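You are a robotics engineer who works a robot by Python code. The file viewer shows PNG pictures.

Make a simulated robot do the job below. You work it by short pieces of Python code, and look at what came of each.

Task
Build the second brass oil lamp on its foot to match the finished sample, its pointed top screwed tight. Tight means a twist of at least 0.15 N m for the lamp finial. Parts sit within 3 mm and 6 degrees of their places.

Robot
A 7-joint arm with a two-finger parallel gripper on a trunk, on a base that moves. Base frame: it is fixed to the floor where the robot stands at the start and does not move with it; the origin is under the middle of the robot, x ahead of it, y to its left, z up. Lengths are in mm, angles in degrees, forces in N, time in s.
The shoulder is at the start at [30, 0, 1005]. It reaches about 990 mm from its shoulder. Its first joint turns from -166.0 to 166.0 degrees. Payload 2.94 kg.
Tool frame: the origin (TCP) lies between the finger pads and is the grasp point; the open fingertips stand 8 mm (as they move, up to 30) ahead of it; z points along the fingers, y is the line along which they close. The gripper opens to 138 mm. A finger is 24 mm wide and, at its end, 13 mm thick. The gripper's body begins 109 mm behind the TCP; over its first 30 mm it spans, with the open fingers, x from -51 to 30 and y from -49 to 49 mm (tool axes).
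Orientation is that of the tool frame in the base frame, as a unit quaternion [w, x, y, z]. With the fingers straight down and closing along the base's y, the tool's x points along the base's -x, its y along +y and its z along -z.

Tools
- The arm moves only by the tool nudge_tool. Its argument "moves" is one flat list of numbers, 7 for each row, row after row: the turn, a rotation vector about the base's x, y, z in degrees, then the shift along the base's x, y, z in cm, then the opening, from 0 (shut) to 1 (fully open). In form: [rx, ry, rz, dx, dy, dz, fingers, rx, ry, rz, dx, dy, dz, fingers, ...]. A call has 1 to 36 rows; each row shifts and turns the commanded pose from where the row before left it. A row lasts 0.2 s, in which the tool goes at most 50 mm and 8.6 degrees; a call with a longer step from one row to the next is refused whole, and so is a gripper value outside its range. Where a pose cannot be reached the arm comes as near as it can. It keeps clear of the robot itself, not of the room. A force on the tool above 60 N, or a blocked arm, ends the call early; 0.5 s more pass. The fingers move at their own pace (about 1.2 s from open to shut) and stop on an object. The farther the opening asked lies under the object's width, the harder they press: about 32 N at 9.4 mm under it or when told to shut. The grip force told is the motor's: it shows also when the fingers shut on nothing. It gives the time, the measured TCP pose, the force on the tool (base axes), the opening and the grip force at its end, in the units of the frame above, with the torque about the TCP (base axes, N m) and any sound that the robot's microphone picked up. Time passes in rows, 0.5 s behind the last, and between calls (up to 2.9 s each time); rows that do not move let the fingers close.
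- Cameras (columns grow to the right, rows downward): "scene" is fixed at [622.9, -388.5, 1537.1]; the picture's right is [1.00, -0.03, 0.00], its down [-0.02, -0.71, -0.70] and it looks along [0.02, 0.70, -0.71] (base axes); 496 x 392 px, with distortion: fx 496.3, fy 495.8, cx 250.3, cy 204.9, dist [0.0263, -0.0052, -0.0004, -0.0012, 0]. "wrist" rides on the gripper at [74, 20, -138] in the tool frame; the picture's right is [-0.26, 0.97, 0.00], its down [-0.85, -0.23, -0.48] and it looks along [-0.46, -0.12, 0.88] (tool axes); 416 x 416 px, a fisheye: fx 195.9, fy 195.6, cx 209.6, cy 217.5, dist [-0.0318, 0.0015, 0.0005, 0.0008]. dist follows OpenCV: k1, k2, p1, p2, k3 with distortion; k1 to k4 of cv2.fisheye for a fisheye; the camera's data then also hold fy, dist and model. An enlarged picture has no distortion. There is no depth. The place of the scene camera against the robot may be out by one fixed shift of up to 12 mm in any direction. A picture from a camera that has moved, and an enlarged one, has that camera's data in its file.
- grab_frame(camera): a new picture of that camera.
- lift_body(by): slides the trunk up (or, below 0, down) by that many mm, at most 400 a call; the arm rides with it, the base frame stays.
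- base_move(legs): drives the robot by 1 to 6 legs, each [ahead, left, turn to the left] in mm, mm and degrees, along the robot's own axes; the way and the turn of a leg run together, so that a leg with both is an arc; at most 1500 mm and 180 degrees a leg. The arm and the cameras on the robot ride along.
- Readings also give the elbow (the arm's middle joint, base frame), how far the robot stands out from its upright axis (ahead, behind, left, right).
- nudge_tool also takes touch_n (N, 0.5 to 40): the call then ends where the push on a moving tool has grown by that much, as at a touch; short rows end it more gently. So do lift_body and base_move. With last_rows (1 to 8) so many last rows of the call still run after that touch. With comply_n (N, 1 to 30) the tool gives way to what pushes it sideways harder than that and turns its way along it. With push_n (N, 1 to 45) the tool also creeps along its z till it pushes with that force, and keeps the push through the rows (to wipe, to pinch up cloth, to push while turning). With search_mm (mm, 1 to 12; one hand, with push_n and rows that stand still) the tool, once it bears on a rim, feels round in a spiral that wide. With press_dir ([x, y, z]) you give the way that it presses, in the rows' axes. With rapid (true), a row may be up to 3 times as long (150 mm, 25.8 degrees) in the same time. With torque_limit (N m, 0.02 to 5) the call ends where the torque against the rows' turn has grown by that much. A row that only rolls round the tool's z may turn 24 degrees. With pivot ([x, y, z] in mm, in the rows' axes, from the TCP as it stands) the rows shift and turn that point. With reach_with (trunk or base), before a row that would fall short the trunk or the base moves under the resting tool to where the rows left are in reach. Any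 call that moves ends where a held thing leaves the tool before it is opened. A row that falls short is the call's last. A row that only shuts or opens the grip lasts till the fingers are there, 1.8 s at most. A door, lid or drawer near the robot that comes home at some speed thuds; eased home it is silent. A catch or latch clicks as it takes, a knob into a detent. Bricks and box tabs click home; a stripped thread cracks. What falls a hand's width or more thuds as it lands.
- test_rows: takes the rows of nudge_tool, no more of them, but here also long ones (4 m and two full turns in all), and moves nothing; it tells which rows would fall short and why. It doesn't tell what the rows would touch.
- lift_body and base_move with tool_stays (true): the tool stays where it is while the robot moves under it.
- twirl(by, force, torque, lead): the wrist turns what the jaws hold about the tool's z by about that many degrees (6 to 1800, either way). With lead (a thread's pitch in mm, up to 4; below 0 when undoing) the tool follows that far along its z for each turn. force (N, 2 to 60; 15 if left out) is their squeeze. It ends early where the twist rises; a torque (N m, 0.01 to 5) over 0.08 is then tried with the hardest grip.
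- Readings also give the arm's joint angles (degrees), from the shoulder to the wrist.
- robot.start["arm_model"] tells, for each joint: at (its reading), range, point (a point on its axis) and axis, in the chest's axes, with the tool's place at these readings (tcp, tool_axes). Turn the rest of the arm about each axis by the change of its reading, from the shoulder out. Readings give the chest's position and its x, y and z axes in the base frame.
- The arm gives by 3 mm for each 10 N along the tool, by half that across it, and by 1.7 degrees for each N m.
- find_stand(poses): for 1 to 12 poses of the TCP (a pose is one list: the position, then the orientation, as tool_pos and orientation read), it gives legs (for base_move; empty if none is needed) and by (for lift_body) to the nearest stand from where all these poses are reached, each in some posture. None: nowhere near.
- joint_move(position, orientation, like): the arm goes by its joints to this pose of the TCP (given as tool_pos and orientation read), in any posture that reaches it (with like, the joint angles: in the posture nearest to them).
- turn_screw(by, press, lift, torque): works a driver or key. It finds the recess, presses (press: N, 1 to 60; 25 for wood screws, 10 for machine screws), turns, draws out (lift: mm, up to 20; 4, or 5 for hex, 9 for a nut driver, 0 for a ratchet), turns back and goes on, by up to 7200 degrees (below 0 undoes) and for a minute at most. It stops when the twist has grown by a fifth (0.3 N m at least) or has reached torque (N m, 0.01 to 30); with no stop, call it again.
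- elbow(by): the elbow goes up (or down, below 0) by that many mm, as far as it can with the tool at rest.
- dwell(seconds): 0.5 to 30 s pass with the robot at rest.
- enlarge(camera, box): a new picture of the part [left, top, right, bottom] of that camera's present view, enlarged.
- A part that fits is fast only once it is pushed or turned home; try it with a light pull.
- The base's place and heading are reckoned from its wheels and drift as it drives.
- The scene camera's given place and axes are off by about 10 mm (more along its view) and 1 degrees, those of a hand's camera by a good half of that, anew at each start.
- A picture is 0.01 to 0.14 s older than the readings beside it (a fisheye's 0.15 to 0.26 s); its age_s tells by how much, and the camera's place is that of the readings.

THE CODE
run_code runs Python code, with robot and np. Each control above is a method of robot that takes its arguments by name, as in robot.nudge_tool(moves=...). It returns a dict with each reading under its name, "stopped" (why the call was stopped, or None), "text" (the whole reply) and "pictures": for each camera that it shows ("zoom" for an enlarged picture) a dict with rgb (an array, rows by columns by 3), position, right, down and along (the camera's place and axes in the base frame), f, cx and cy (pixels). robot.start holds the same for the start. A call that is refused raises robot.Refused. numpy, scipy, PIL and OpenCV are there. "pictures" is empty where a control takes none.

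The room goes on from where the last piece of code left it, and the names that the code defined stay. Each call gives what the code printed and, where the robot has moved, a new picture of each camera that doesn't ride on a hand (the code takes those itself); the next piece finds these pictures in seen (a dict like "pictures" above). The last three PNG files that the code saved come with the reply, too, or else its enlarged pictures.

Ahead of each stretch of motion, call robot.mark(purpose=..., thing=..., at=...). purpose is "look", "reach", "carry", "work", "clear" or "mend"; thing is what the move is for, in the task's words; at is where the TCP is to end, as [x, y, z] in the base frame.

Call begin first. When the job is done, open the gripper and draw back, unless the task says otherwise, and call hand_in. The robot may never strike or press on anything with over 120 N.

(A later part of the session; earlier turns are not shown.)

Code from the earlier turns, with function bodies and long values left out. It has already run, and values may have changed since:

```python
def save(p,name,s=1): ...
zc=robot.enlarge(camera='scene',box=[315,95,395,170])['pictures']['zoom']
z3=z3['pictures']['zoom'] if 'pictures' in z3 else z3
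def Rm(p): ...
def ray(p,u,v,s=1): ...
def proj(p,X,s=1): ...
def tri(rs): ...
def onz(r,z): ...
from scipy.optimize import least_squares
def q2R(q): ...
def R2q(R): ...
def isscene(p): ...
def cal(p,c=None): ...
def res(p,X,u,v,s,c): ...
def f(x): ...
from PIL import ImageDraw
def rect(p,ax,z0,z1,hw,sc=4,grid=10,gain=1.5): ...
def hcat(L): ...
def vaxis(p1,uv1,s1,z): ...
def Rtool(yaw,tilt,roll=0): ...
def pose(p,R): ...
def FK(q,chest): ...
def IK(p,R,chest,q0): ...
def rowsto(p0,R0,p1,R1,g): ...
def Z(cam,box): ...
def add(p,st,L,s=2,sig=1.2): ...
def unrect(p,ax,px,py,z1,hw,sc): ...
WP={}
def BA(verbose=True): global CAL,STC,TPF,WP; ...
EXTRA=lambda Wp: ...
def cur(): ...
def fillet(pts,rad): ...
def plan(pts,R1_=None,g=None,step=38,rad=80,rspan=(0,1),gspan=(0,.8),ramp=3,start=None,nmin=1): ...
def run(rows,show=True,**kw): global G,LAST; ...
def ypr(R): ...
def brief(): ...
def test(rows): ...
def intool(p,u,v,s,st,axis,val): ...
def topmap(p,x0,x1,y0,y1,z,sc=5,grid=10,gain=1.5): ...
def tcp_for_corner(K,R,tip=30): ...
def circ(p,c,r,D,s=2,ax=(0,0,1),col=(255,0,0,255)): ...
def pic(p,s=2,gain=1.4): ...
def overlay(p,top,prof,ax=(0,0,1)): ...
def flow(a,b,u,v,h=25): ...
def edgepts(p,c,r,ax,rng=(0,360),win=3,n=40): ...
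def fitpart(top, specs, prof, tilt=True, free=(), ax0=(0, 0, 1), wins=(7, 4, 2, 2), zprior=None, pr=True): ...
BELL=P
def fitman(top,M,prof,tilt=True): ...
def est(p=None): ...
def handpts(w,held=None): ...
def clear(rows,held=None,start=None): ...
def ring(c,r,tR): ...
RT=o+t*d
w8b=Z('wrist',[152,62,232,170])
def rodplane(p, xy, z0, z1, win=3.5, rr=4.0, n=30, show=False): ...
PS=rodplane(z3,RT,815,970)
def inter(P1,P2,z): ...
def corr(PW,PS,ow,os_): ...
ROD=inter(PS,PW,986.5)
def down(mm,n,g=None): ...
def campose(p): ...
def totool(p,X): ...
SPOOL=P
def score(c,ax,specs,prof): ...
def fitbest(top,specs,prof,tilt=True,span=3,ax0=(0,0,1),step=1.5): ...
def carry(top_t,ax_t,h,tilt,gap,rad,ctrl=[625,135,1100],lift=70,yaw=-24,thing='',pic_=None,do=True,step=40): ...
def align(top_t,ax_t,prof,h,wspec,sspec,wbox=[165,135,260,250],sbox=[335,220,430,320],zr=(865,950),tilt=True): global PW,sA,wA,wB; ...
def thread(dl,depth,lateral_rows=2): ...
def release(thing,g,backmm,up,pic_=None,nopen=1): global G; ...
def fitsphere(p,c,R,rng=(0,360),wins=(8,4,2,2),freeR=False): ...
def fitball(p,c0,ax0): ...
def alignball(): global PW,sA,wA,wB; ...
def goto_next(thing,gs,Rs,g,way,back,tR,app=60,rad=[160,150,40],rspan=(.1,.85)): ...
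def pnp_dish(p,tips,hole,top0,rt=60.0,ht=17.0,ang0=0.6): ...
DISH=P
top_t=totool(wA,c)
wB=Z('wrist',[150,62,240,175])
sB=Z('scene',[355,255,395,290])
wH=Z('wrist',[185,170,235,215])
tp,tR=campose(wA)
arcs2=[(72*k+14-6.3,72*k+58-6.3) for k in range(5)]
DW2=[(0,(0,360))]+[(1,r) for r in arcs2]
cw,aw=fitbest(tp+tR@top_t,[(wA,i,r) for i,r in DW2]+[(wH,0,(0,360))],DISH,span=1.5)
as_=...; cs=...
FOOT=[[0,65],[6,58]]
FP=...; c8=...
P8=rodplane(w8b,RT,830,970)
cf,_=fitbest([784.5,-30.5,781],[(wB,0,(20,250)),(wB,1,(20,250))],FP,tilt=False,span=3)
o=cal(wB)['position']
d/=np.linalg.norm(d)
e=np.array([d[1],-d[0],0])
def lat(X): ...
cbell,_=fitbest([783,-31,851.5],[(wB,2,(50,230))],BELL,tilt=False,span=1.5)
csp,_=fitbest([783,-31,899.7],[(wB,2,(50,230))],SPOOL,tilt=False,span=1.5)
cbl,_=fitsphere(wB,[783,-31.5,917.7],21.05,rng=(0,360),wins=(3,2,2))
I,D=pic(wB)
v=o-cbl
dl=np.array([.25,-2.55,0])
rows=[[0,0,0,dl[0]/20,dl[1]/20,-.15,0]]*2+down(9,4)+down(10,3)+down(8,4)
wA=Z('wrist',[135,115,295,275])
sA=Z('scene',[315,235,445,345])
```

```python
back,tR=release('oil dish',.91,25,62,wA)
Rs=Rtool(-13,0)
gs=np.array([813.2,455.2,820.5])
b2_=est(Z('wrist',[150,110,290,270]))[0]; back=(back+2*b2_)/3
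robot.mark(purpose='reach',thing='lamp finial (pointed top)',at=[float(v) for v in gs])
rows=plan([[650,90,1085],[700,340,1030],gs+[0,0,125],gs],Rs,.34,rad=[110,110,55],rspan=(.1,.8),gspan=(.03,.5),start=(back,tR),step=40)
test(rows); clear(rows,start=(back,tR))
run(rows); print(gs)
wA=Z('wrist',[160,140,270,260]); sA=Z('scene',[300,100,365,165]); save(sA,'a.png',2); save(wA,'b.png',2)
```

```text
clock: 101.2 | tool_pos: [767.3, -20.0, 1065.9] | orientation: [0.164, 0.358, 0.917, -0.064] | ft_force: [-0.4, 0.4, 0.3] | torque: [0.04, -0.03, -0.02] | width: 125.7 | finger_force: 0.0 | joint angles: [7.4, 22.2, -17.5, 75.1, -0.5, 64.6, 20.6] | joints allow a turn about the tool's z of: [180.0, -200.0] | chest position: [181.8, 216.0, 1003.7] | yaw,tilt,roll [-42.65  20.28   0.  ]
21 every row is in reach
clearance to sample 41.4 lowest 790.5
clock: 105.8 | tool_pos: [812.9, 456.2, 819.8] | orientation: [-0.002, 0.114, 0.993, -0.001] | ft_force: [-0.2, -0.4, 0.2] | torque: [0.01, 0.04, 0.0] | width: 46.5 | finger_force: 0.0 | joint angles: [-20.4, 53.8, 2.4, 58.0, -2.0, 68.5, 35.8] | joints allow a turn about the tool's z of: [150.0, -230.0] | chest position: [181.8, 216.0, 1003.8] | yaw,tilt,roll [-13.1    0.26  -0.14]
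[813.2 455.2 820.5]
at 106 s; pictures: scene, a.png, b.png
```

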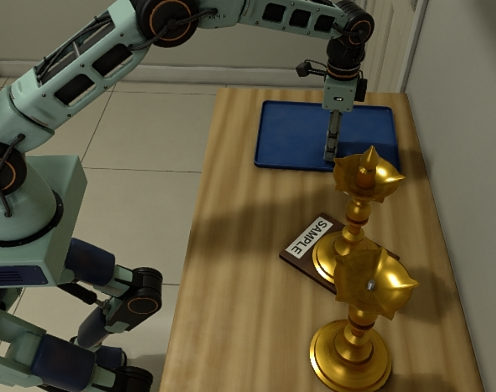

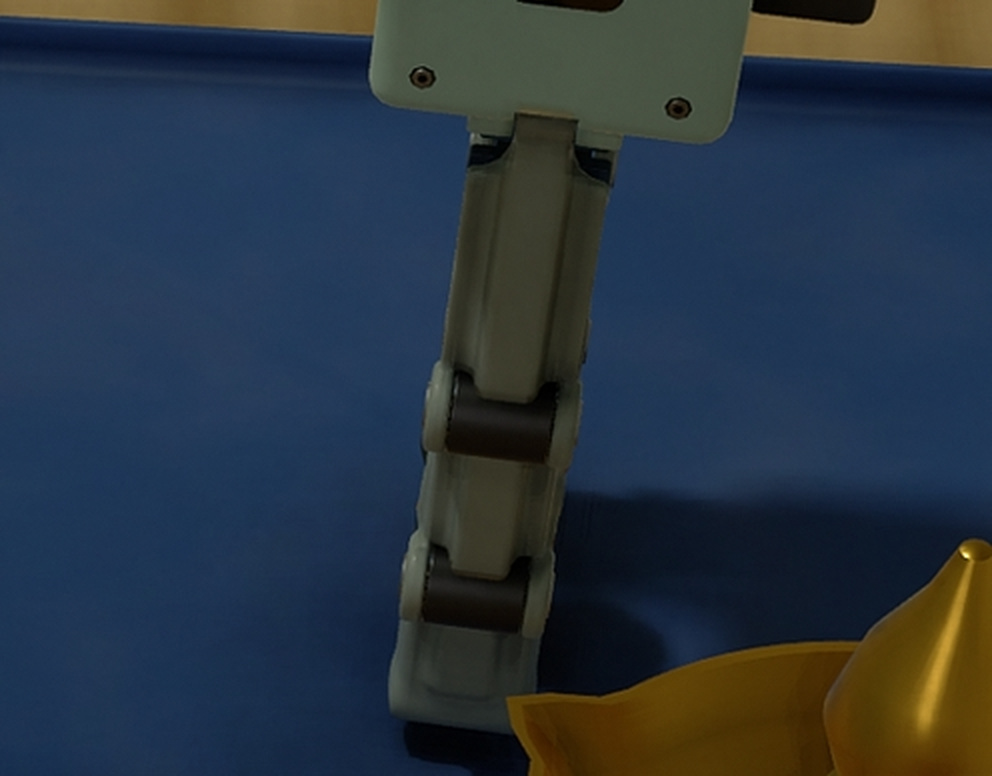

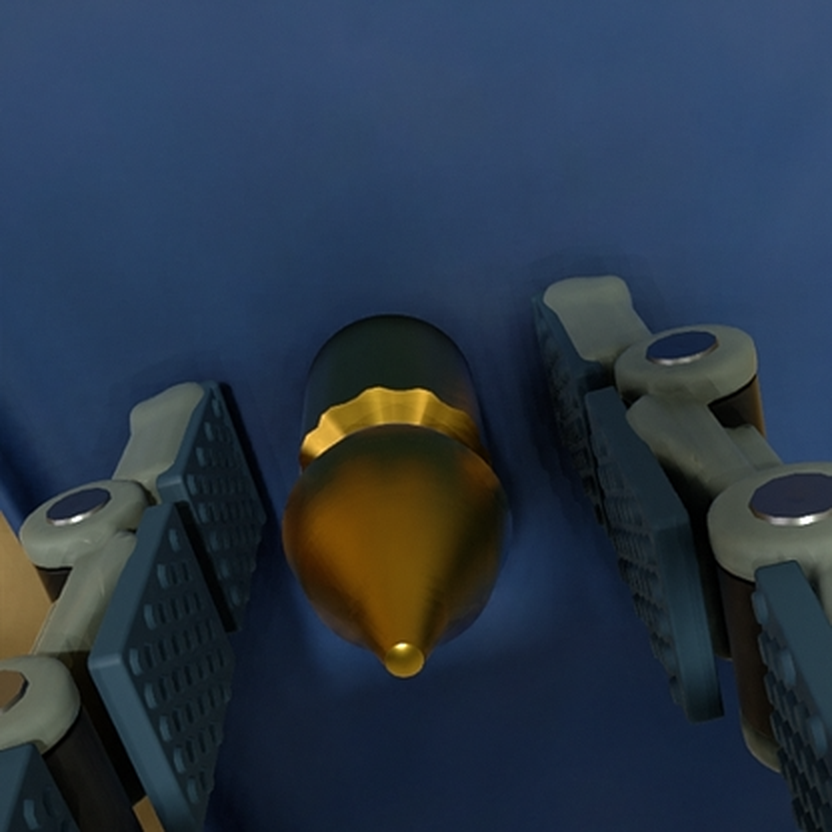

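```python
tp,tR=est(wA); st=(tp,tR)
s1_=intool(sA,422,77,2,st,1,-48.7); s2_=intool(sA,678,107,2,st,1,-48.7); print('screws',s1_,s2_)
k1=intool(sA,402,590,2,st,1,-37); k2=intool(sA,553,598,2,st,1,-37); print('knuckle',k1,k2)
k3=intool(sA,425,410,2,st,1,-39); k4=intool(sA,581,418,2,st,1,-39); print('knuckle',k3,k4)
t1=intool(sA,391,688,2,st,1,-33); t2=intool(sA,537,690,2,st,1,-33); print('tip',t1,t2)
print('finial by scene',intool(zc,277,335,2,st,1,0),intool(zc,200,440,2,st,1,0),intool(zc,329,446,2,st,1,0),intool(zc,183,595,2,st,1,0),intool(zc,305,600,2,st,1,0))
stw=campose(wA)
for z in (853,854.5,856): print(z,totool(wA,onz(ray(cal(wA),405,659,2),z)))
FIN=[[0,2],[-29,13.5],[-46,13],[-74,13]]
overlay(wA,onz(ray(cal(wA),405,659,2),854.5),FIN).save('a.png')
overlay(zc,WP['fintip'],FIN).save('b.png')
```

```text
screws [  19.42  -48.7  -122.97] [ -22.74  -48.7  -123.09]
knuckle [ 11.08 -37.    -3.46] [-15.91 -37.    -6.22]
knuckle [ 11.45 -39.   -46.5 ] [-15.57 -39.   -49.09]
tip [ 10.62 -33.    23.55] [-15.84 -33.    19.33]
finial by scene [ -1.31   0.   -37.01] [11.49  0.   -6.81] [-15.66   0.    -9.63] [10.45  0.   36.63] [-15.94   0.    33.47]
853 [ -1.08   0.17 -34.19]
854.5 [ -0.11   0.38 -35.69]
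856 [  0.87   0.59 -37.19]
at 106 s; pictures: a.png, b.png
```

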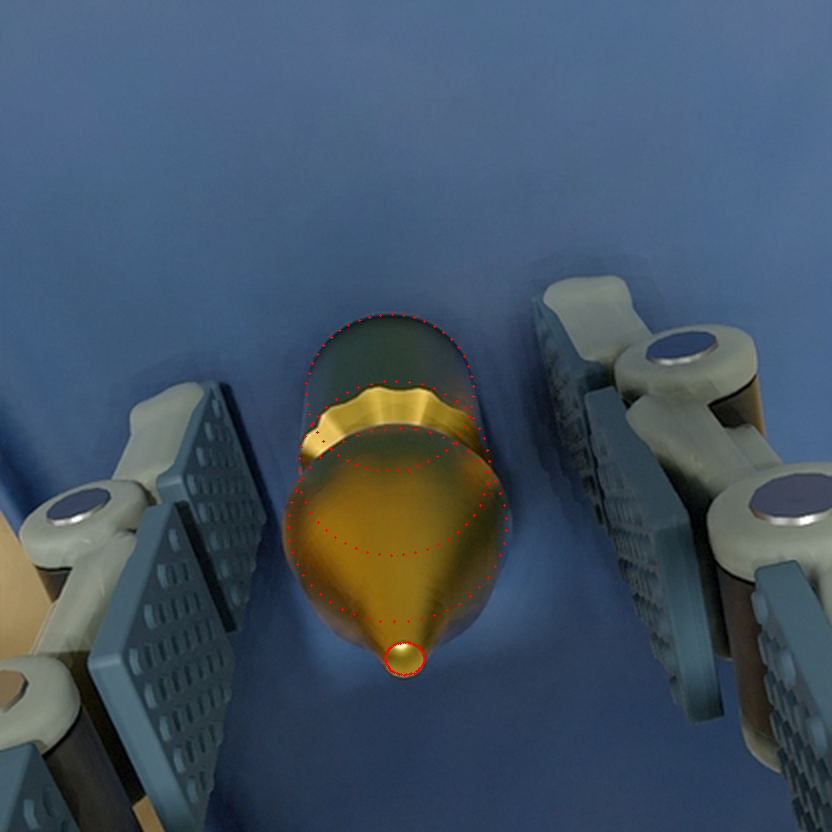

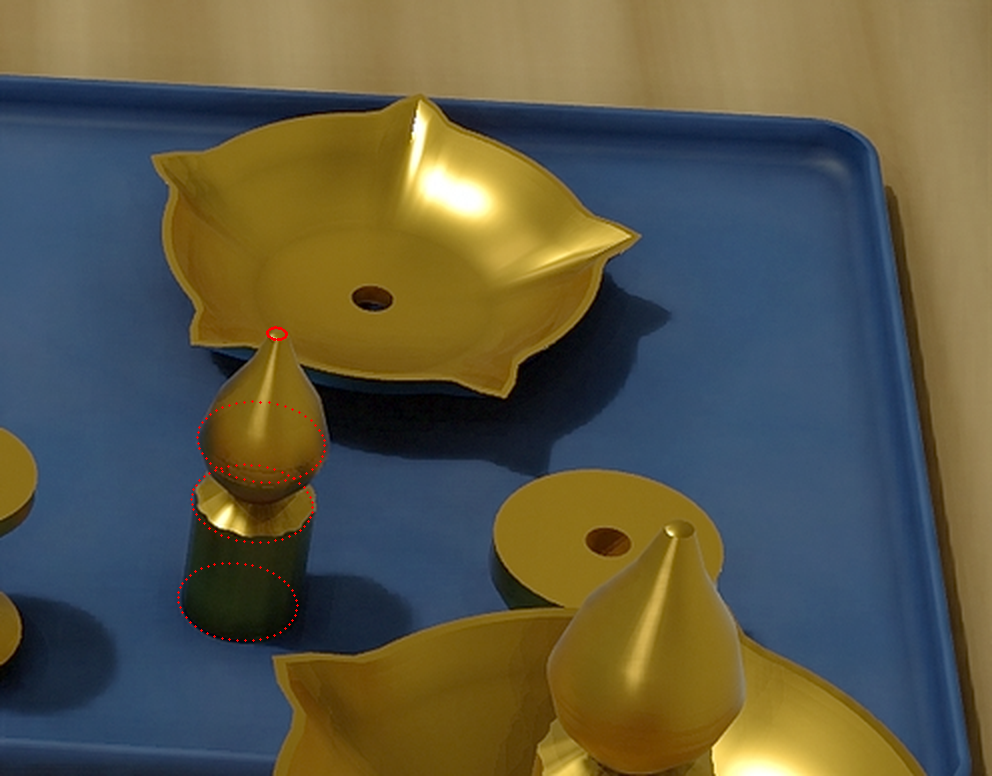

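```python
wf0=wA
run([[0,0,0,0,0,0,0.]])
wA=Z('wrist',[160,140,270,260])
tp,tR=campose(wA)
overlay(wA,tp+tR@np.array([-.1,.8,-35.7]),FIN).save('a.png')
print(flow(wf0,wA,405,659),flow(wf0,wA,390,392))
```

```text
clock: 106.6 | tool_pos: [813.0, 455.9, 819.7] | orientation: [-0.002, 0.114, 0.993, -0.001] | ft_force: [-1.0, -0.5, 1.0] | mean force: [-0.25, -0.23, 0.08] | torque: [0.02, -0.02, 0.02] | width: 26.0 | finger_force: 32.0 | joint angles: [-20.4, 53.8, 2.4, 58.0, -2.0, 68.4, 35.8] | joints allow a turn about the tool's z of: [150.0, -230.0] | chest position: [181.8, 216.0, 1003.8] | yaw,tilt,roll [-13.1    0.26  -0.14]
[ 3.78 -4.81] [ 2.51 -3.54]
at 107 s; pictures: scene, a.png
```

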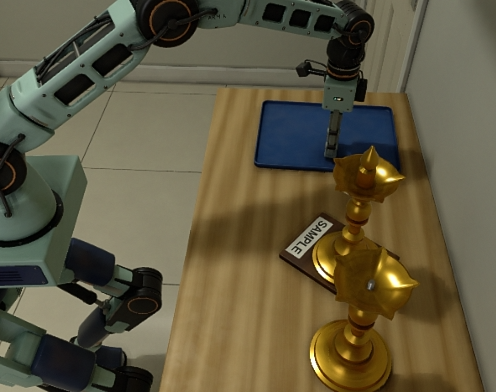

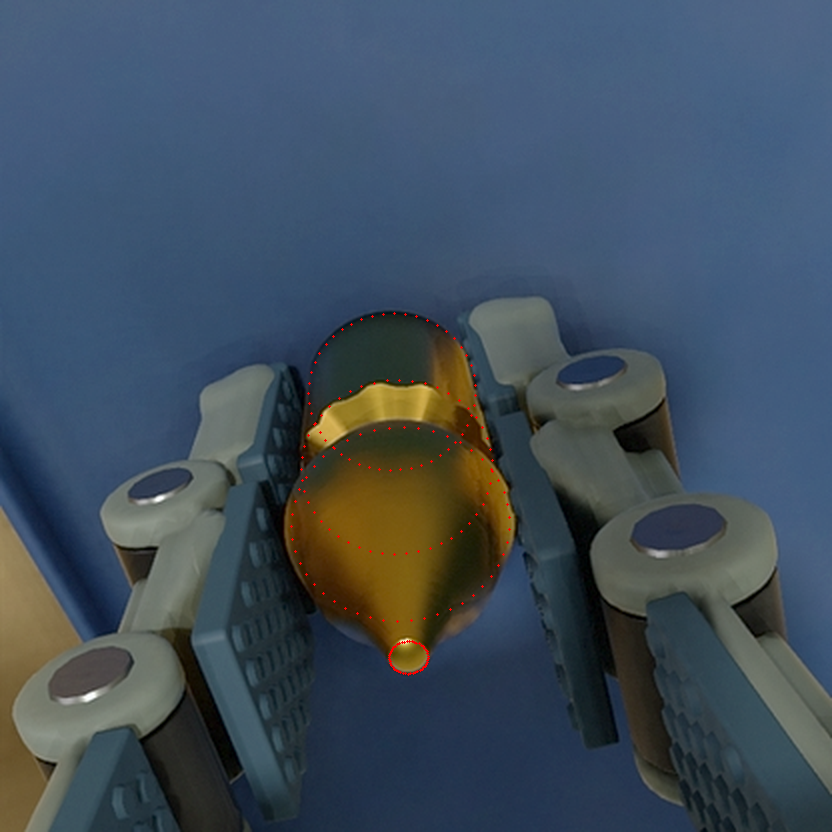

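```python
tp,tR=est(wA)
Rf=Rtool(138,0)
hov=np.array([781.8,-32.6,988+26+38.4])
rows=plan([tp+[0,0,110],[620,170,1110],hov+[0,0,25],hov],Rf,0,rad=[70,260,25],rspan=(.04,.97),start=(tp,tR),step=40)
held=np.r_[ring([0,0,0],14,np.eye(3))+[0,0,38.4]]
test(rows); clear(rows,held,start=(tp,tR))
print(robot.test_rows(moves=[float(v) for r in rows for v in r]+[0,0,0,0,0,-2.6,0]+[0,0,-120,0,0,0,0]*2+[0,0,-100,0,0,0,0])['text'])
print(np.round(tp+np.cumsum(np.array(rows)[:,3:6],0)*10))
```

```text
25 every row is in reach
clearance to sample 61.4 lowest 783.4
every row is in reach
[[ 813.  455.  827.]
 [ 813.  455.  844.]
 [ 813.  455.  868.]
 [ 810.  450.  900.]
 [ 801.  437.  929.]
 [ 788.  418.  951.]
 [ 772.  394.  968.]
 [ 756.  371.  983.]
 [ 740.  347.  998.]
 [ 723.  323. 1013.]
 [ 707.  298. 1028.]
 [ 693.  273. 1043.]
 [ 680.  246. 1057.]
 [ 671.  218. 1070.]
 [ 665.  188. 1081.]
 [ 665.  156. 1090.]
 [ 671.  125. 1095.]
 [ 683.   95. 1096.]
 [ 702.   68. 1094.]
 [ 722.   43. 1089.]
 [ 742.   17. 1085.]
 [ 762.   -8. 1081.]
 [ 777.  -26. 1074.]
 [ 782.  -32. 1061.]
 [ 782.  -33. 1052.]]
at 107 s; pictures: scene
```

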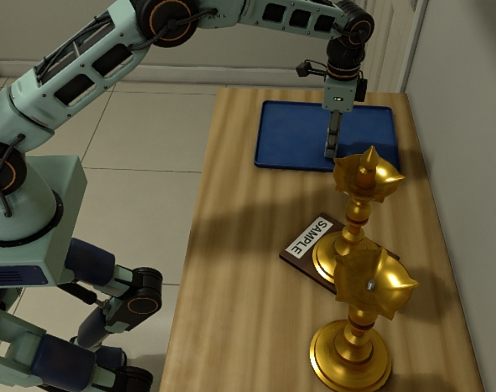

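```python
robot.mark(purpose='carry',thing='lamp finial onto the rod',at=[781.8,-32.6,1026.])
run(rows)
wA=Z('wrist',[170,140,250,250]); wB=Z('wrist',[140,110,270,250]); sA=Z('scene',[325,160,445,330]); save(wA,'a.png',2); save(wB,'b.png',2); save(sA,'c.png',2)
```

```text
clock: 112.0 | tool_pos: [780.4, -34.1, 1051.6] | orientation: [0.001, 0.934, -0.357, -0.002] | ft_force: [-1.3, 0.7, -2.5] | torque: [0.01, 0.0, -0.02] | width: 26.0 | finger_force: 31.5 | joint angles: [28.4, 46.4, 14.6, 34.1, -10.9, 100.4, -158.1] | joints allow a turn about the tool's z of: [340.0, -20.0] | chest position: [182.0, 216.0, 1003.7] | yaw,tilt,roll [138.16   0.26   0.19]
at 112 s; pictures: scene, a.png, b.png, c.png
```

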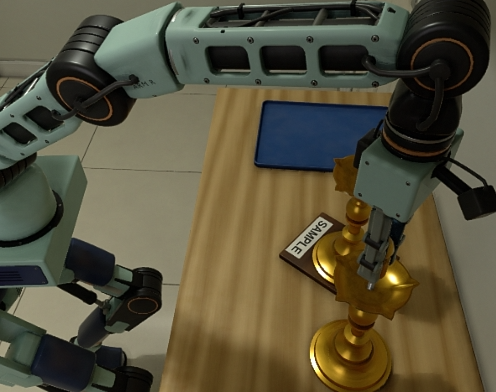

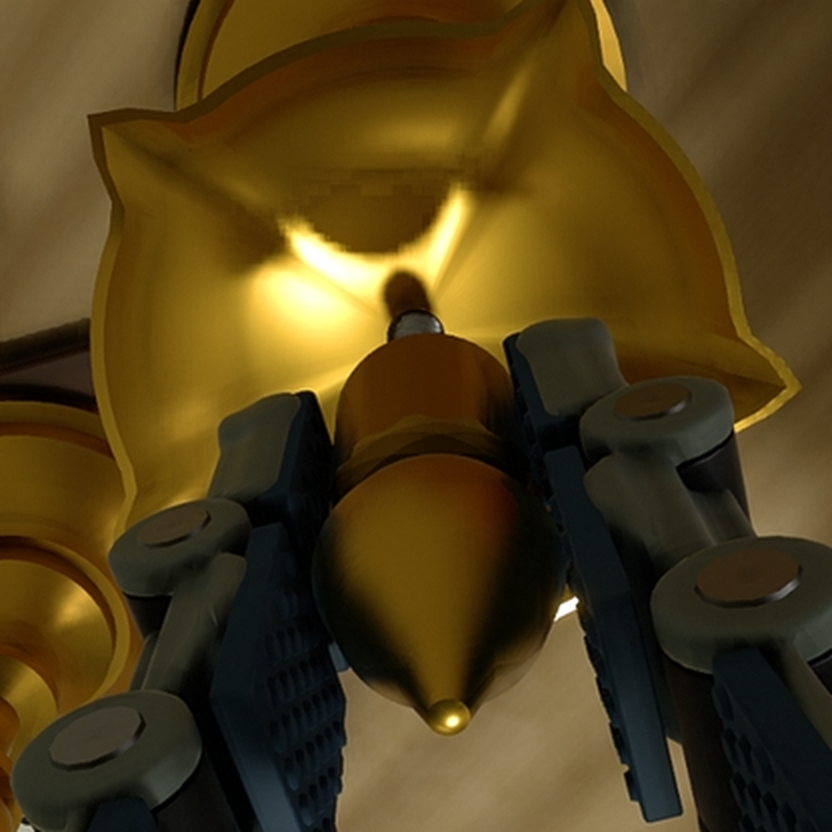

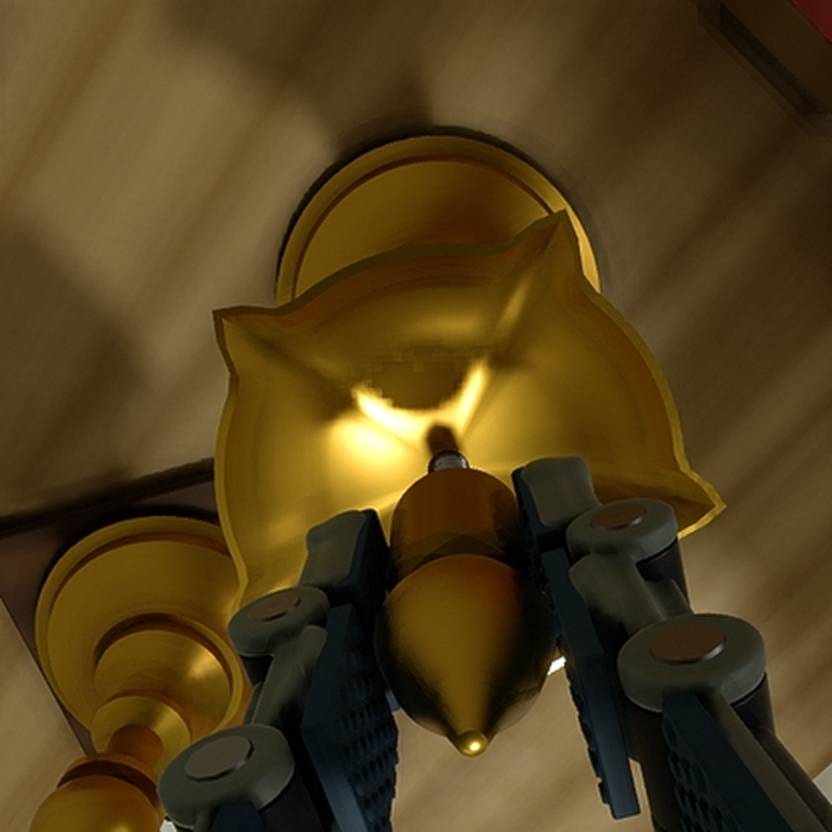

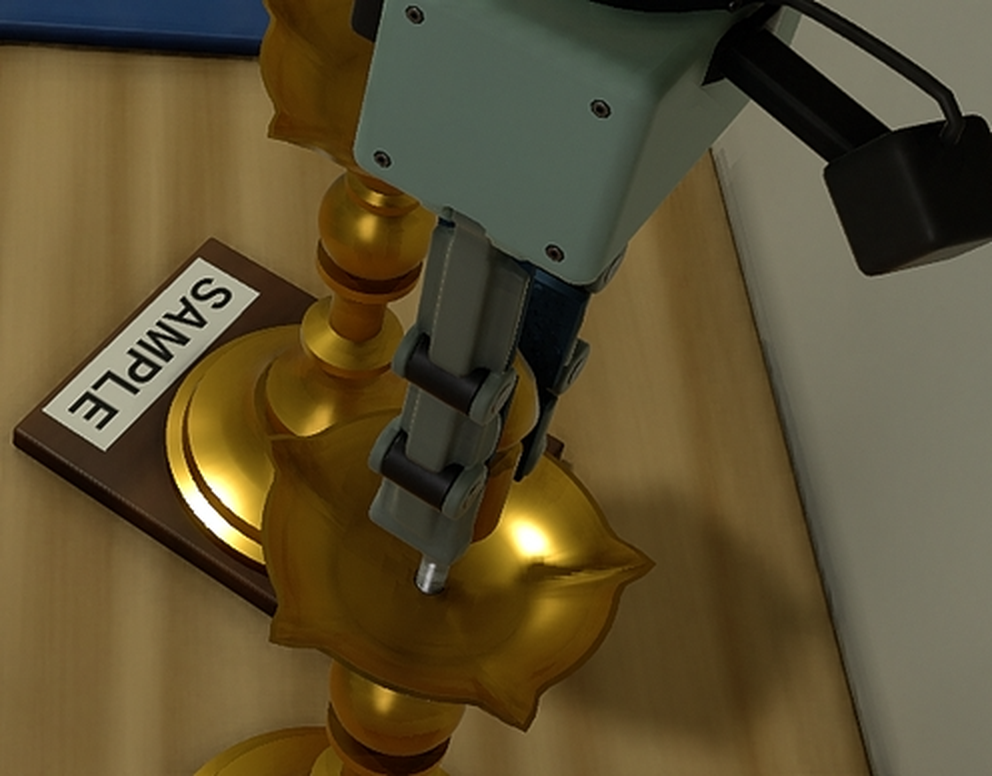

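```python
wH=Z('wrist',[194,160,228,196]); sH=Z('scene',[355,235,410,300])
tp,tR=campose(wA)
arcs3=[(72*k+14-6,72*k+58-6) for k in range(5)]
cd,ad=fitbest([782,-32.6,974.],[(wB,1,arcs3[k]) for k in (3,4,0)],DISH,tilt=False,span=3)
print('dish hole in tool',totool(wA,cd))
I=overlay(wH,cd,[(0,4.75),(0,4),(5,4)]); D=ImageDraw.Draw(I,'RGBA'); circ(wH,tp+tR@np.array([0.2,.8,38.4]),13,D,ax=-tR[:,2],col=(0,255,0,255)); I.save('a.png')
overlay(wB,cd,DISH).save('b.png')
overlay(sH,[781.0,-33.2,988],[(0,3),(-14,4),(25.5,13),(53,13),(70.5,13.5)]).save('c.png')
```

```text
score 106 top [781.27 -33.37 971.46] tilt [ 0. -0.]
dish hole in tool [-0.75 -0.82 80.78]
at 112 s; pictures: a.png, b.png, c.png
```

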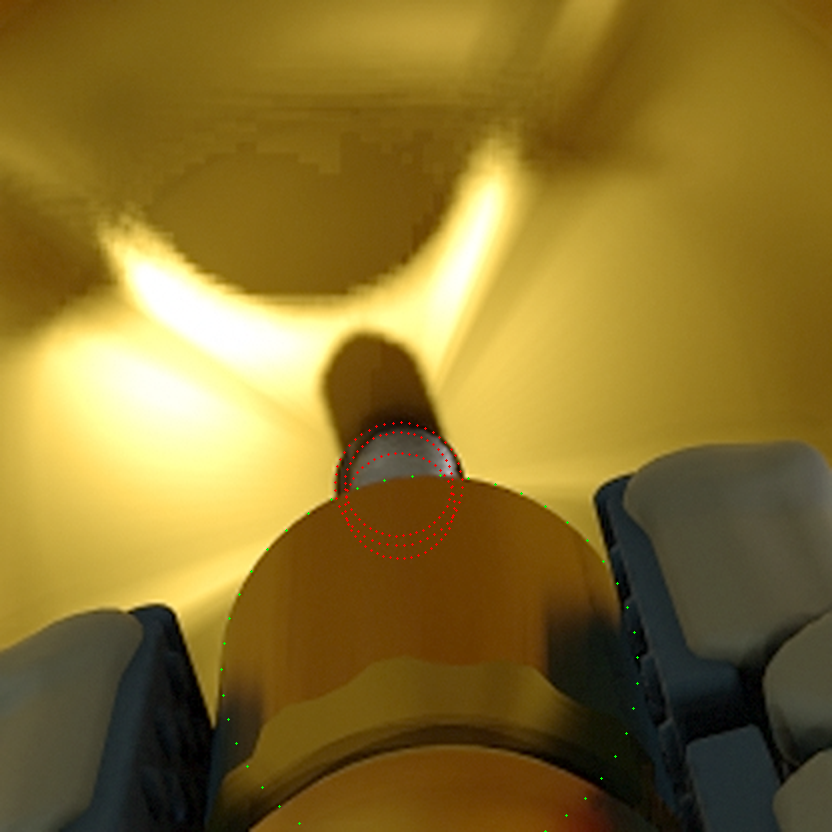

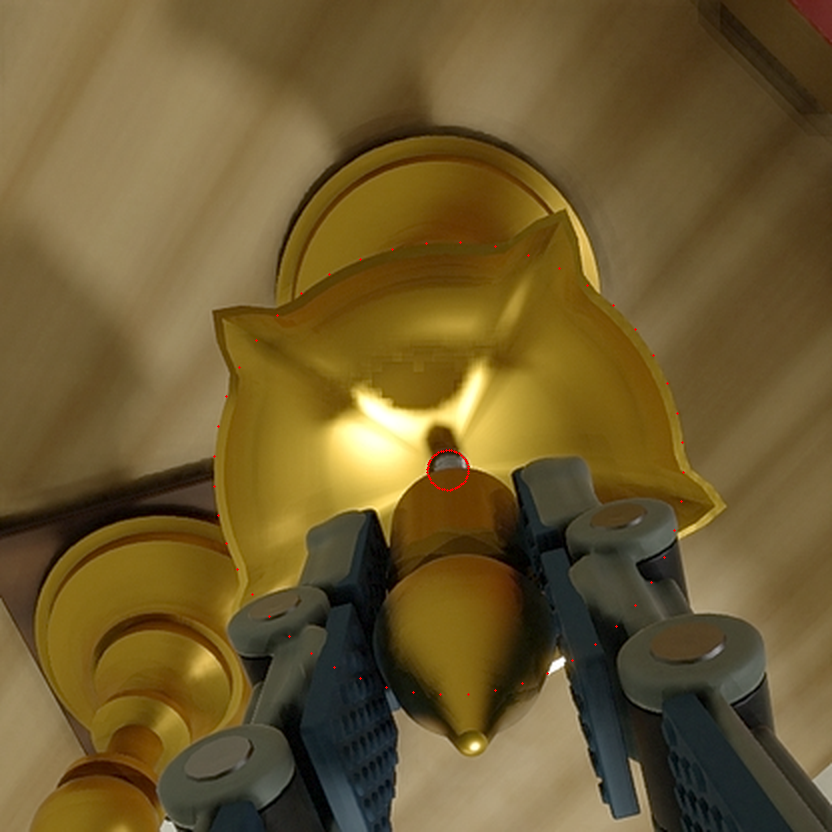

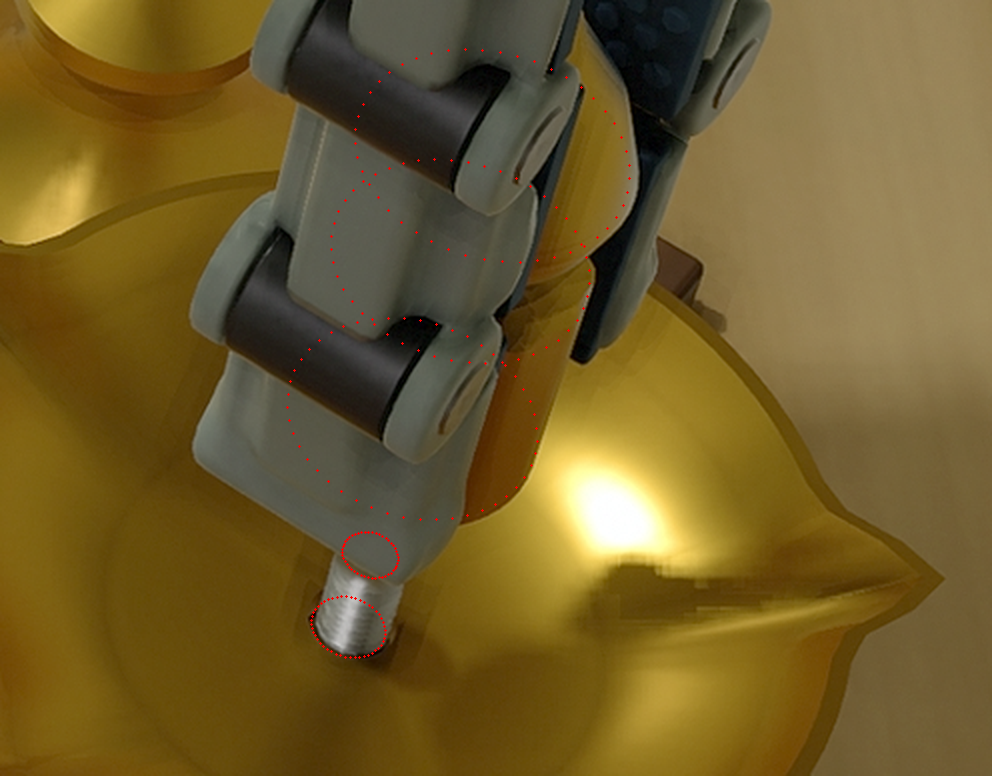

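```python
q=cal(wH); o=q['position']
rodw=cd+0.35*q['right']; rodw[2]=cd[2]
d=np.r_[(rodw-o)[:2],0]; d/=np.linalg.norm(d); e=np.array([d[1],-d[0],0])
fb=tp+tR@np.array([0.2,.8,38.4]); ow=(fb-rodw)@e; print(ow,e,(fb-rodw)@d)
dl=corr((o,e),PS,ow,0.0); print(dl)
Rv=Rtool(138,0)
rows=[[0,0,0,dl[0]/20,dl[1]/20,-.4,0]]*2+down(12,3)+down(12,6)
r=run(rows,touch_n=3)
wA=Z('wrist',[170,140,250,250]); sH=Z('scene',[350,240,410,310]); save(wA,'a.png',2); save(sH,'b.png',2)
```

```text
-0.8769187545866424 [0.81 0.59 0.  ] -1.339205083377828
[0.41 0.92 0.  ]
clock: 114.9 | tool_pos: [781.3, -32.6, 1019.9] | orientation: [0.003, 0.934, -0.358, -0.001] | ft_force: [-0.9, -2.3, -0.7] | torque: [-0.04, 0.03, -0.01] | width: 26.0 | finger_force: 32.3 | joint angles: [29.3, 44.3, 14.7, 43.2, -10.6, 93.5, -157.2] | joints allow a turn about the tool's z of: [350.0, -20.0] | chest position: [181.9, 215.8, 1003.8] | yaw,tilt,roll [138.06   0.36   0.36]
at 115 s; pictures: scene, a.png, b.png
```

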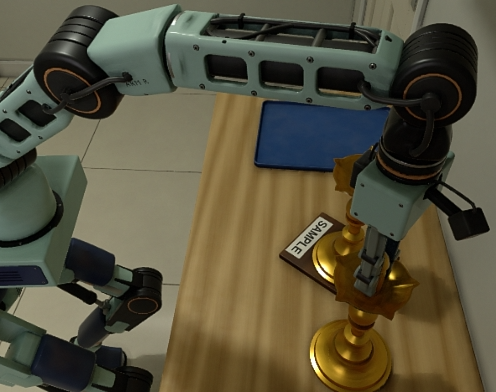

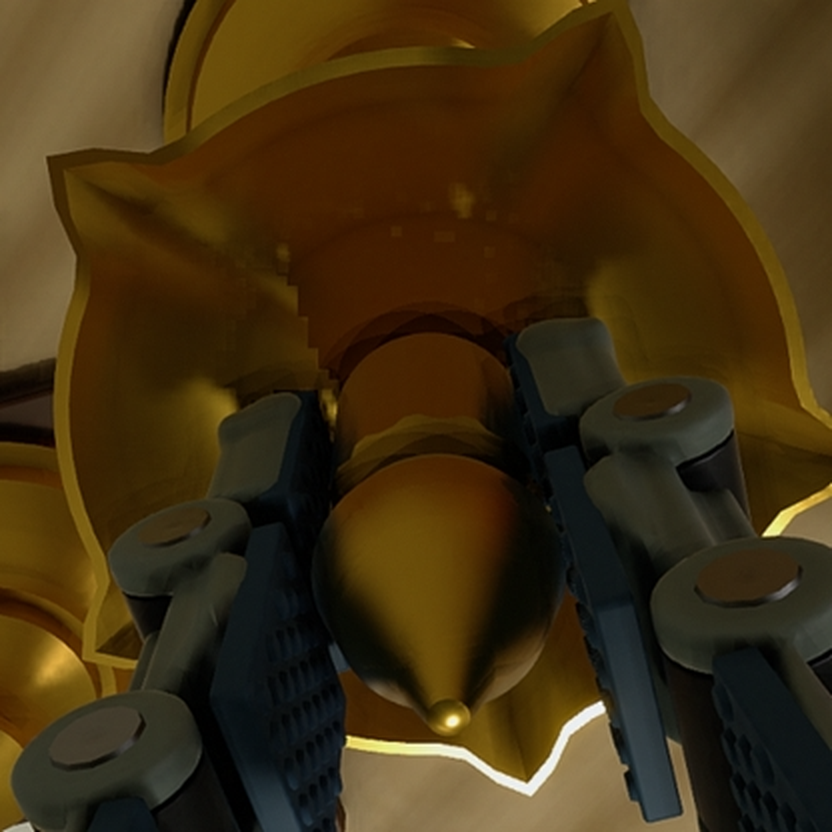

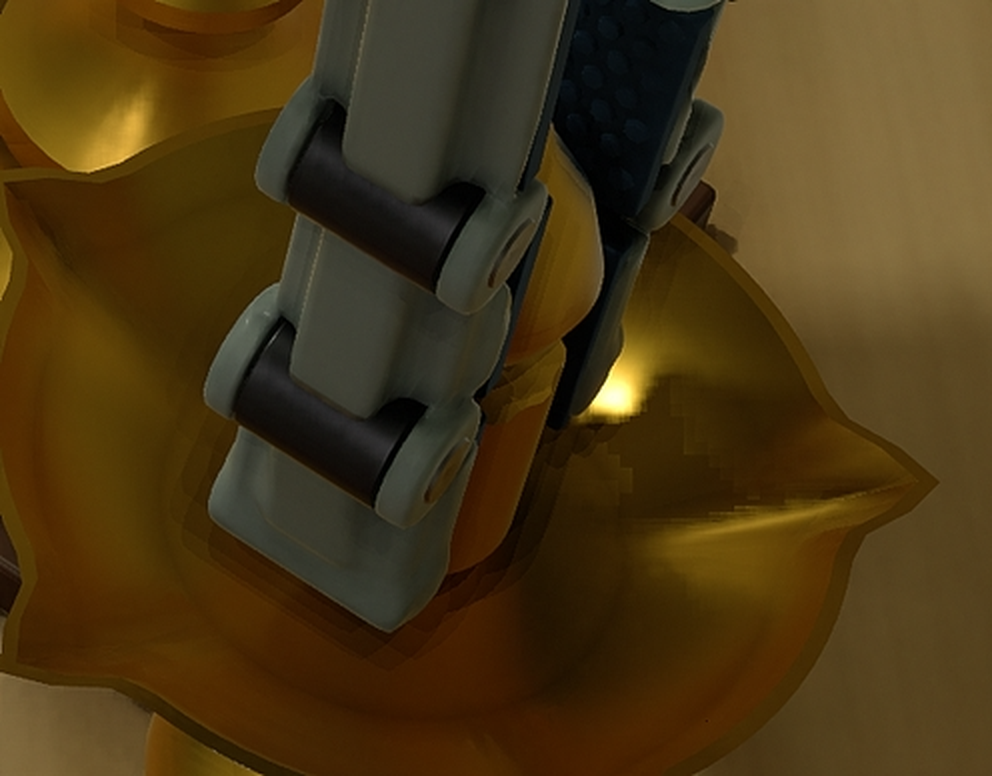

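```python
r=run([[0,0,0,-.02,-.06,-.05,0]]+down(6,6),touch_n=3)
wA=Z('wrist',[160,130,260,250]); tp,tR=campose(wA)
def dishpose(p,guess,ks,ang=-6):
    A=[(72*k+14+ang,72*k+58+ang) for k in ks]
    return fitbest(guess,[(p,1,a) for a in A],DISH,tilt=False,span=3)[0]
cd=dishpose(wA,[781.3,-33.3,972],(3,4,0)); print(totool(wA,cd)); overlay(wA,cd,DISH).save('a.png')
```

```text
clock: 116.3 | tool_pos: [780.2, -33.0, 1018.5] | orientation: [0.001, 0.934, -0.357, -0.001] | ft_force: [-1.3, -2.6, -2.1] | torque: [0.01, -0.07, -0.01] | width: 26.0 | finger_force: 31.8 | joint angles: [29.6, 44.1, 14.8, 44.0, -10.4, 92.8, -157.3] | joints allow a turn about the tool's z of: [350.0, -20.0] | chest position: [181.9, 215.7, 1003.7] | stopped in row 5: the force on the tool changed by as much as was asked; the commanded pose now lies on the row's line, as far along as the tool got | yaw,tilt,roll [138.16   0.16   0.15]
score 115 top [781.07 -31.1  965.74] tilt [-0. -0.]
[-3.66 -0.72 52.62]
at 116 s; pictures: scene, a.png
```

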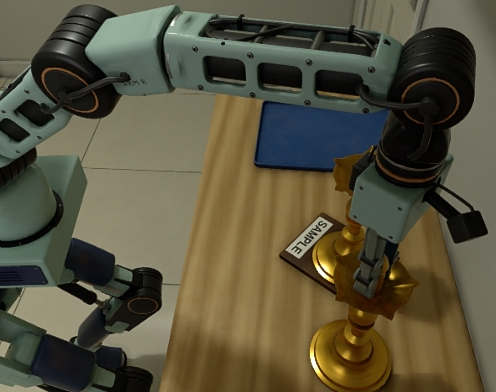

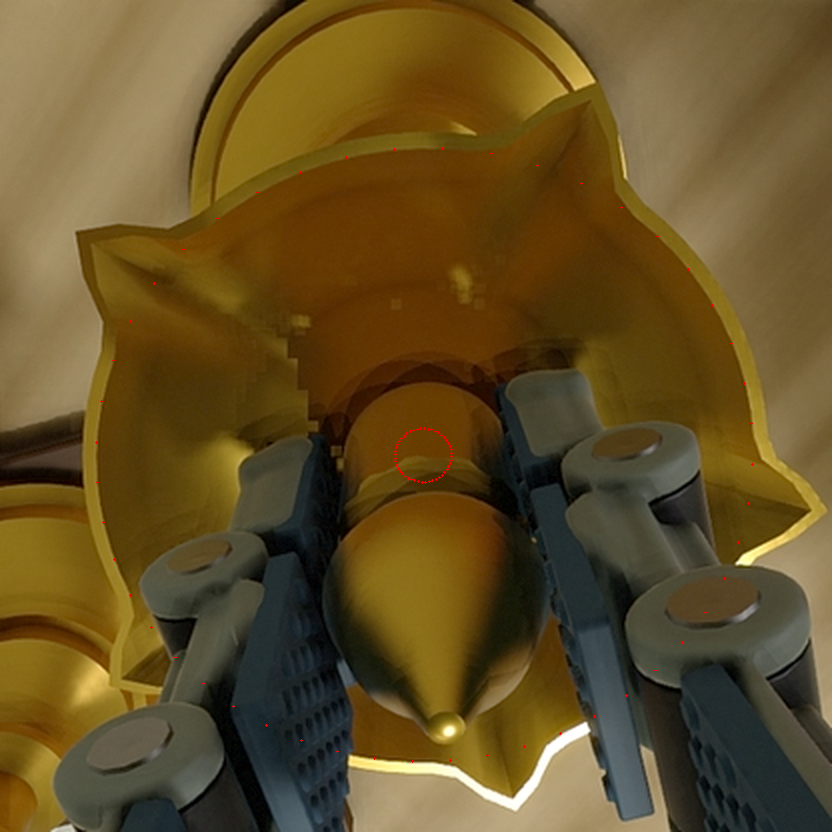

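```python
x=pnp_dish(wA,{0:(76,233),4:(599,82),3:(829,511),2:(517,812),1:(110,685)},None,[781.3,-33.3,973],ang0=-6); print(totool(wA,x[:3]))
robot.mark(purpose='work',thing='lamp finial: screw it down tight',at=[781.,-33.,1013.])
rows=[[0,0,0,-.03,-.05,0,0]]+[[0,0,-12,0,0,0,0]]+[[0,0,-22,0,0,0,0]]*14+[[0,0,-12,0,0,0,0]]
r=run(rows,push_n=4,torque_limit=0.12)
wA=Z('wrist',[160,130,260,250]); sH=Z('scene',[335,235,425,330]); save(wA,'a.png',2); save(sH,'b.png',2)
```

```text
[783.28 -34.53 975.24   0.44   0.08  -6.53] 1.06139188079419
[ 0.28  0.37 43.13]
clock: 120.4 | tool_pos: [780.3, -32.1, 1016.3] | orientation: [0.001, 0.993, -0.122, 0.0] | ft_force: [-3.0, -3.3, 1.4] | torque: [-0.03, 0.02, 0.02] | width: 26.0 | finger_force: 31.5 | joint angles: [9.1, 47.2, -38.1, 44.2, 26.9, 94.8, 159.5] | joints allow a turn about the tool's z of: [10.0, -350.0] | chest position: [181.6, 215.9, 1003.7] | yaw,tilt,roll [165.99   0.11   0.11]
at 120 s; pictures: scene, a.png, b.png
```

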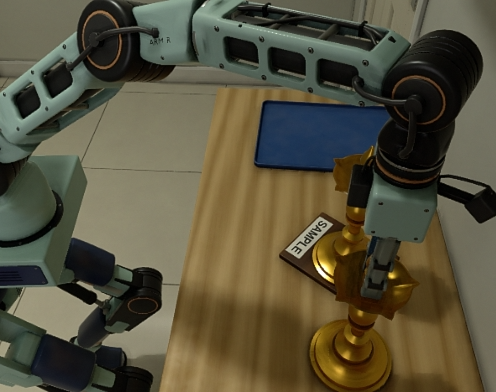

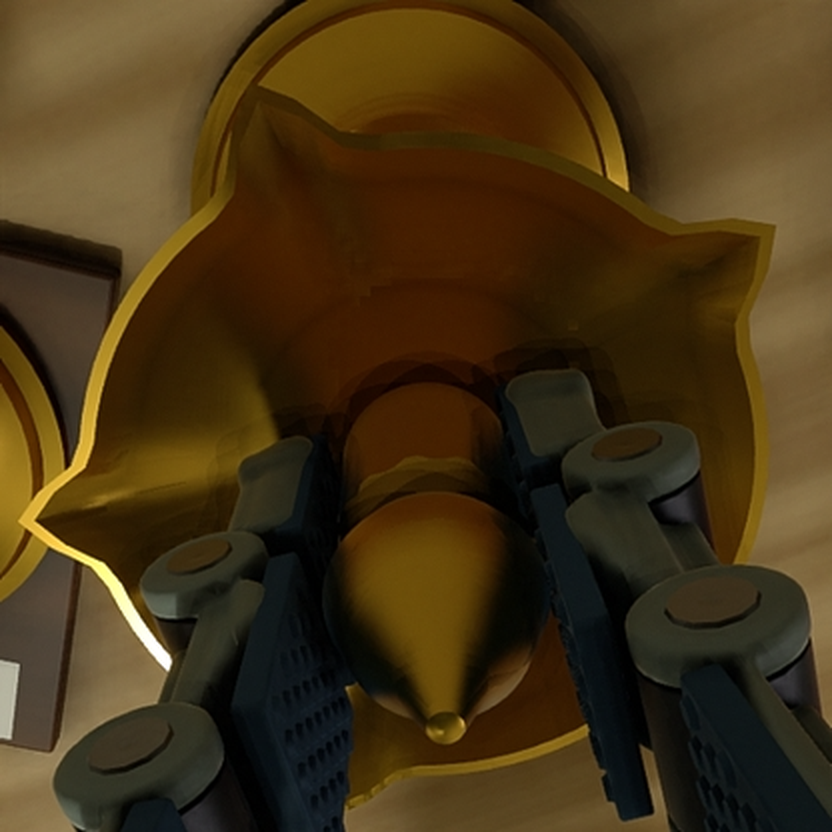

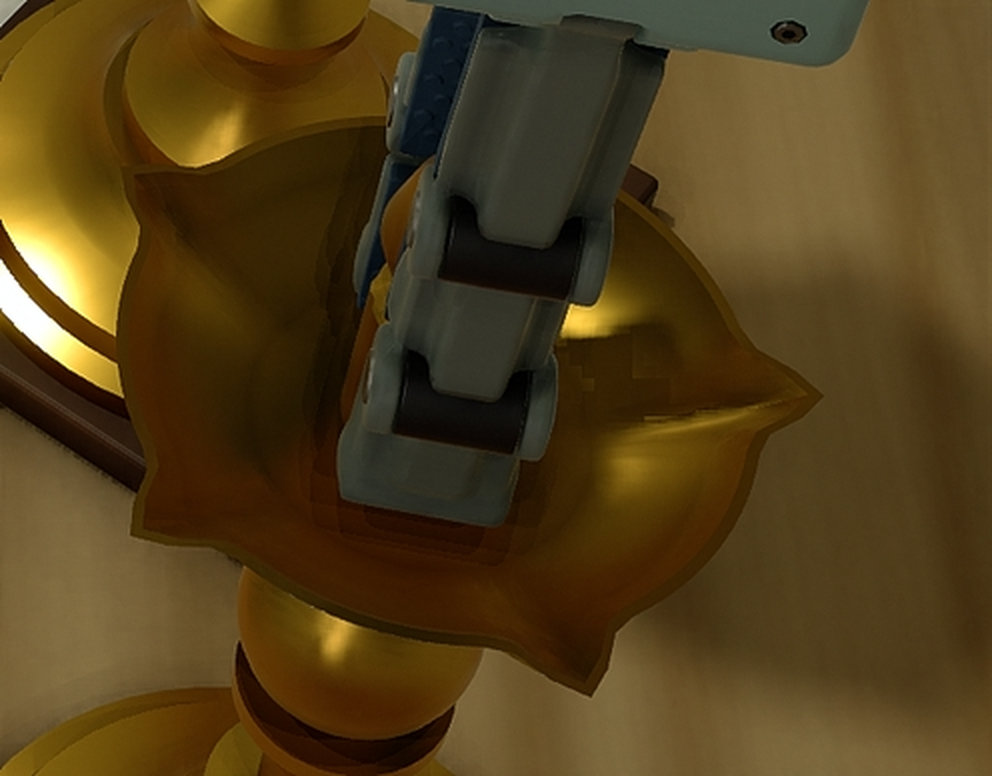

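```python
x2=pnp_dish(wA,{0:(253,85),4:(776,226),1:(19,522),2:(347,808)},None,[783,-34,975],ang0=-6); print(totool(wA,x2[:3]))
def outer(p,x):
    A=[(72*k+14+x[5],72*k+58+x[5]) for k in range(5)]
    return fitpart(x[:3],[(p,1,a) for a in A],DISH,tilt=False,wins=(1.5,1,1))[0]
print(totool(wA,outer(wA,x2)))
wprev=Z('wrist',[160,130,260,250])
```

```text
[782.43 -34.38 973.61  -1.69  -0.12  -7.86] 6.024842307559766
[ 0.95  0.55 42.95]
top [781.34 -33.36 972.5 ] tilt [ 0. -0.] free [] med 0.01 n 155
[-0.37 -0.17 44.06]
at 120 s; pictures: 224_zoom.png
```

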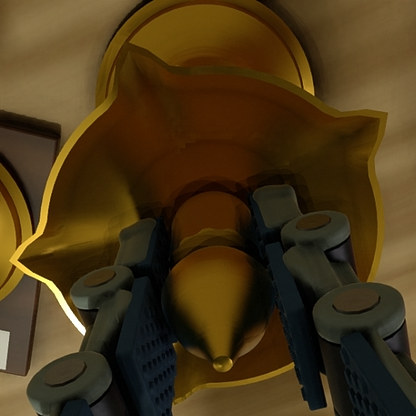

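```python
def pnp3(p,tips,top0,rt=60.0,ht=17.0,ang0=-6):
    q=cal(p)
    def f(x):
        r=[]
        for k,u in tips.items():
            a=np.radians(x[3]+72*k); r+=list(proj(q,x[:3]+[rt*np.cos(a),rt*np.sin(a),ht],2)[0]-u)
        return r
    s=least_squares(f,np.r_[top0,ang0]); print(s.x,np.abs(s.fun).max(),totool(p,s.x[:3])); return s.x
pnp3(wA,{0:(253,85),4:(776,226),1:(19,522)},[783,-34,975])
# previous picture had the same lens data; only tool-frame result is used
pnp3(wA,{0:(76,233),4:(599,82),3:(829,511)},[783,-34,975],ang0=22)
pnp3(wA,{0:(76,233),4:(599,82),3:(829,511),2:(517,812),1:(110,685)},[783,-34,975],ang0=22)
```

```text
[782.09 -33.97 974.25  -8.19] 1.2650297687068814 [ 0.51  0.23 42.31]
[781.89 -34.07 973.44  21.34] 0.21766730286435632 [ 0.34  0.38 43.12]
[781.94 -34.05 973.55  21.27] 1.734108362535153 [ 0.38  0.35 43.01]
at 120 s; pictures: none, as the robot has not moved
```

```python
run([[0,0,0,-.05,-.055,0,0]])
LAST=robot.twirl(by=1800,force=20,torque=0.25,lead=1.25)
print(LAST['text'])
wA=Z('wrist',[150,120,270,260]); sH=Z('scene',[305,215,445,392]); save(wA,'a.png',2); save(sH,'b.png',2)
```

```text
clock: 120.8 | tool_pos: [780.3, -32.1, 1016.3] | orientation: [0.001, 0.992, -0.123, 0.0] | ft_force: [-3.0, -0.8, 2.5] | torque: [0.01, 0.01, -0.02] | width: 26.0 | finger_force: 32.0 | joint angles: [9.1, 47.3, -38.2, 44.2, 27.0, 94.9, 159.5] | joints allow a turn about the tool's z of: [10.0, -350.0] | chest position: [181.6, 216.0, 1005.4] | yaw,tilt,roll [165.86   0.11   0.11]
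clock: 184.4
tool_pos: [781.4, -33.4, 1013.1]
orientation: [-0.002, 0.999, -0.043, 0.005]
ft_force: [-0.6, 0.2, -0.1]
mean force: [-0.3, 0.09, -0.01]
torque: [-0.02, -0.02, 0.03]
width: 39.4
finger_force: 0.0
joint angles: [11.3, 45.1, -30.8, 46.5, 21.7, 92.1, 152.0]
elbow: [479.4, 144.7, 1241.7]
trunk travel left (down, up): [-225.0, 229.0]
robot x, y, heading: [185.3, 217.1, 0.1]
stands out: [692.0, 283.0, 283.0, 301.0]
chest position: [181.9, 216.0, 1005.4]
chest axes: [[1.0, 0.0029, 0.0], [-0.0029, 1.0, 0.0], [0.0, 0.0, 1.0]]
fingers rolled: 1070.0
strokes: 7
at 184 s; pictures: scene, a.png, b.png
```

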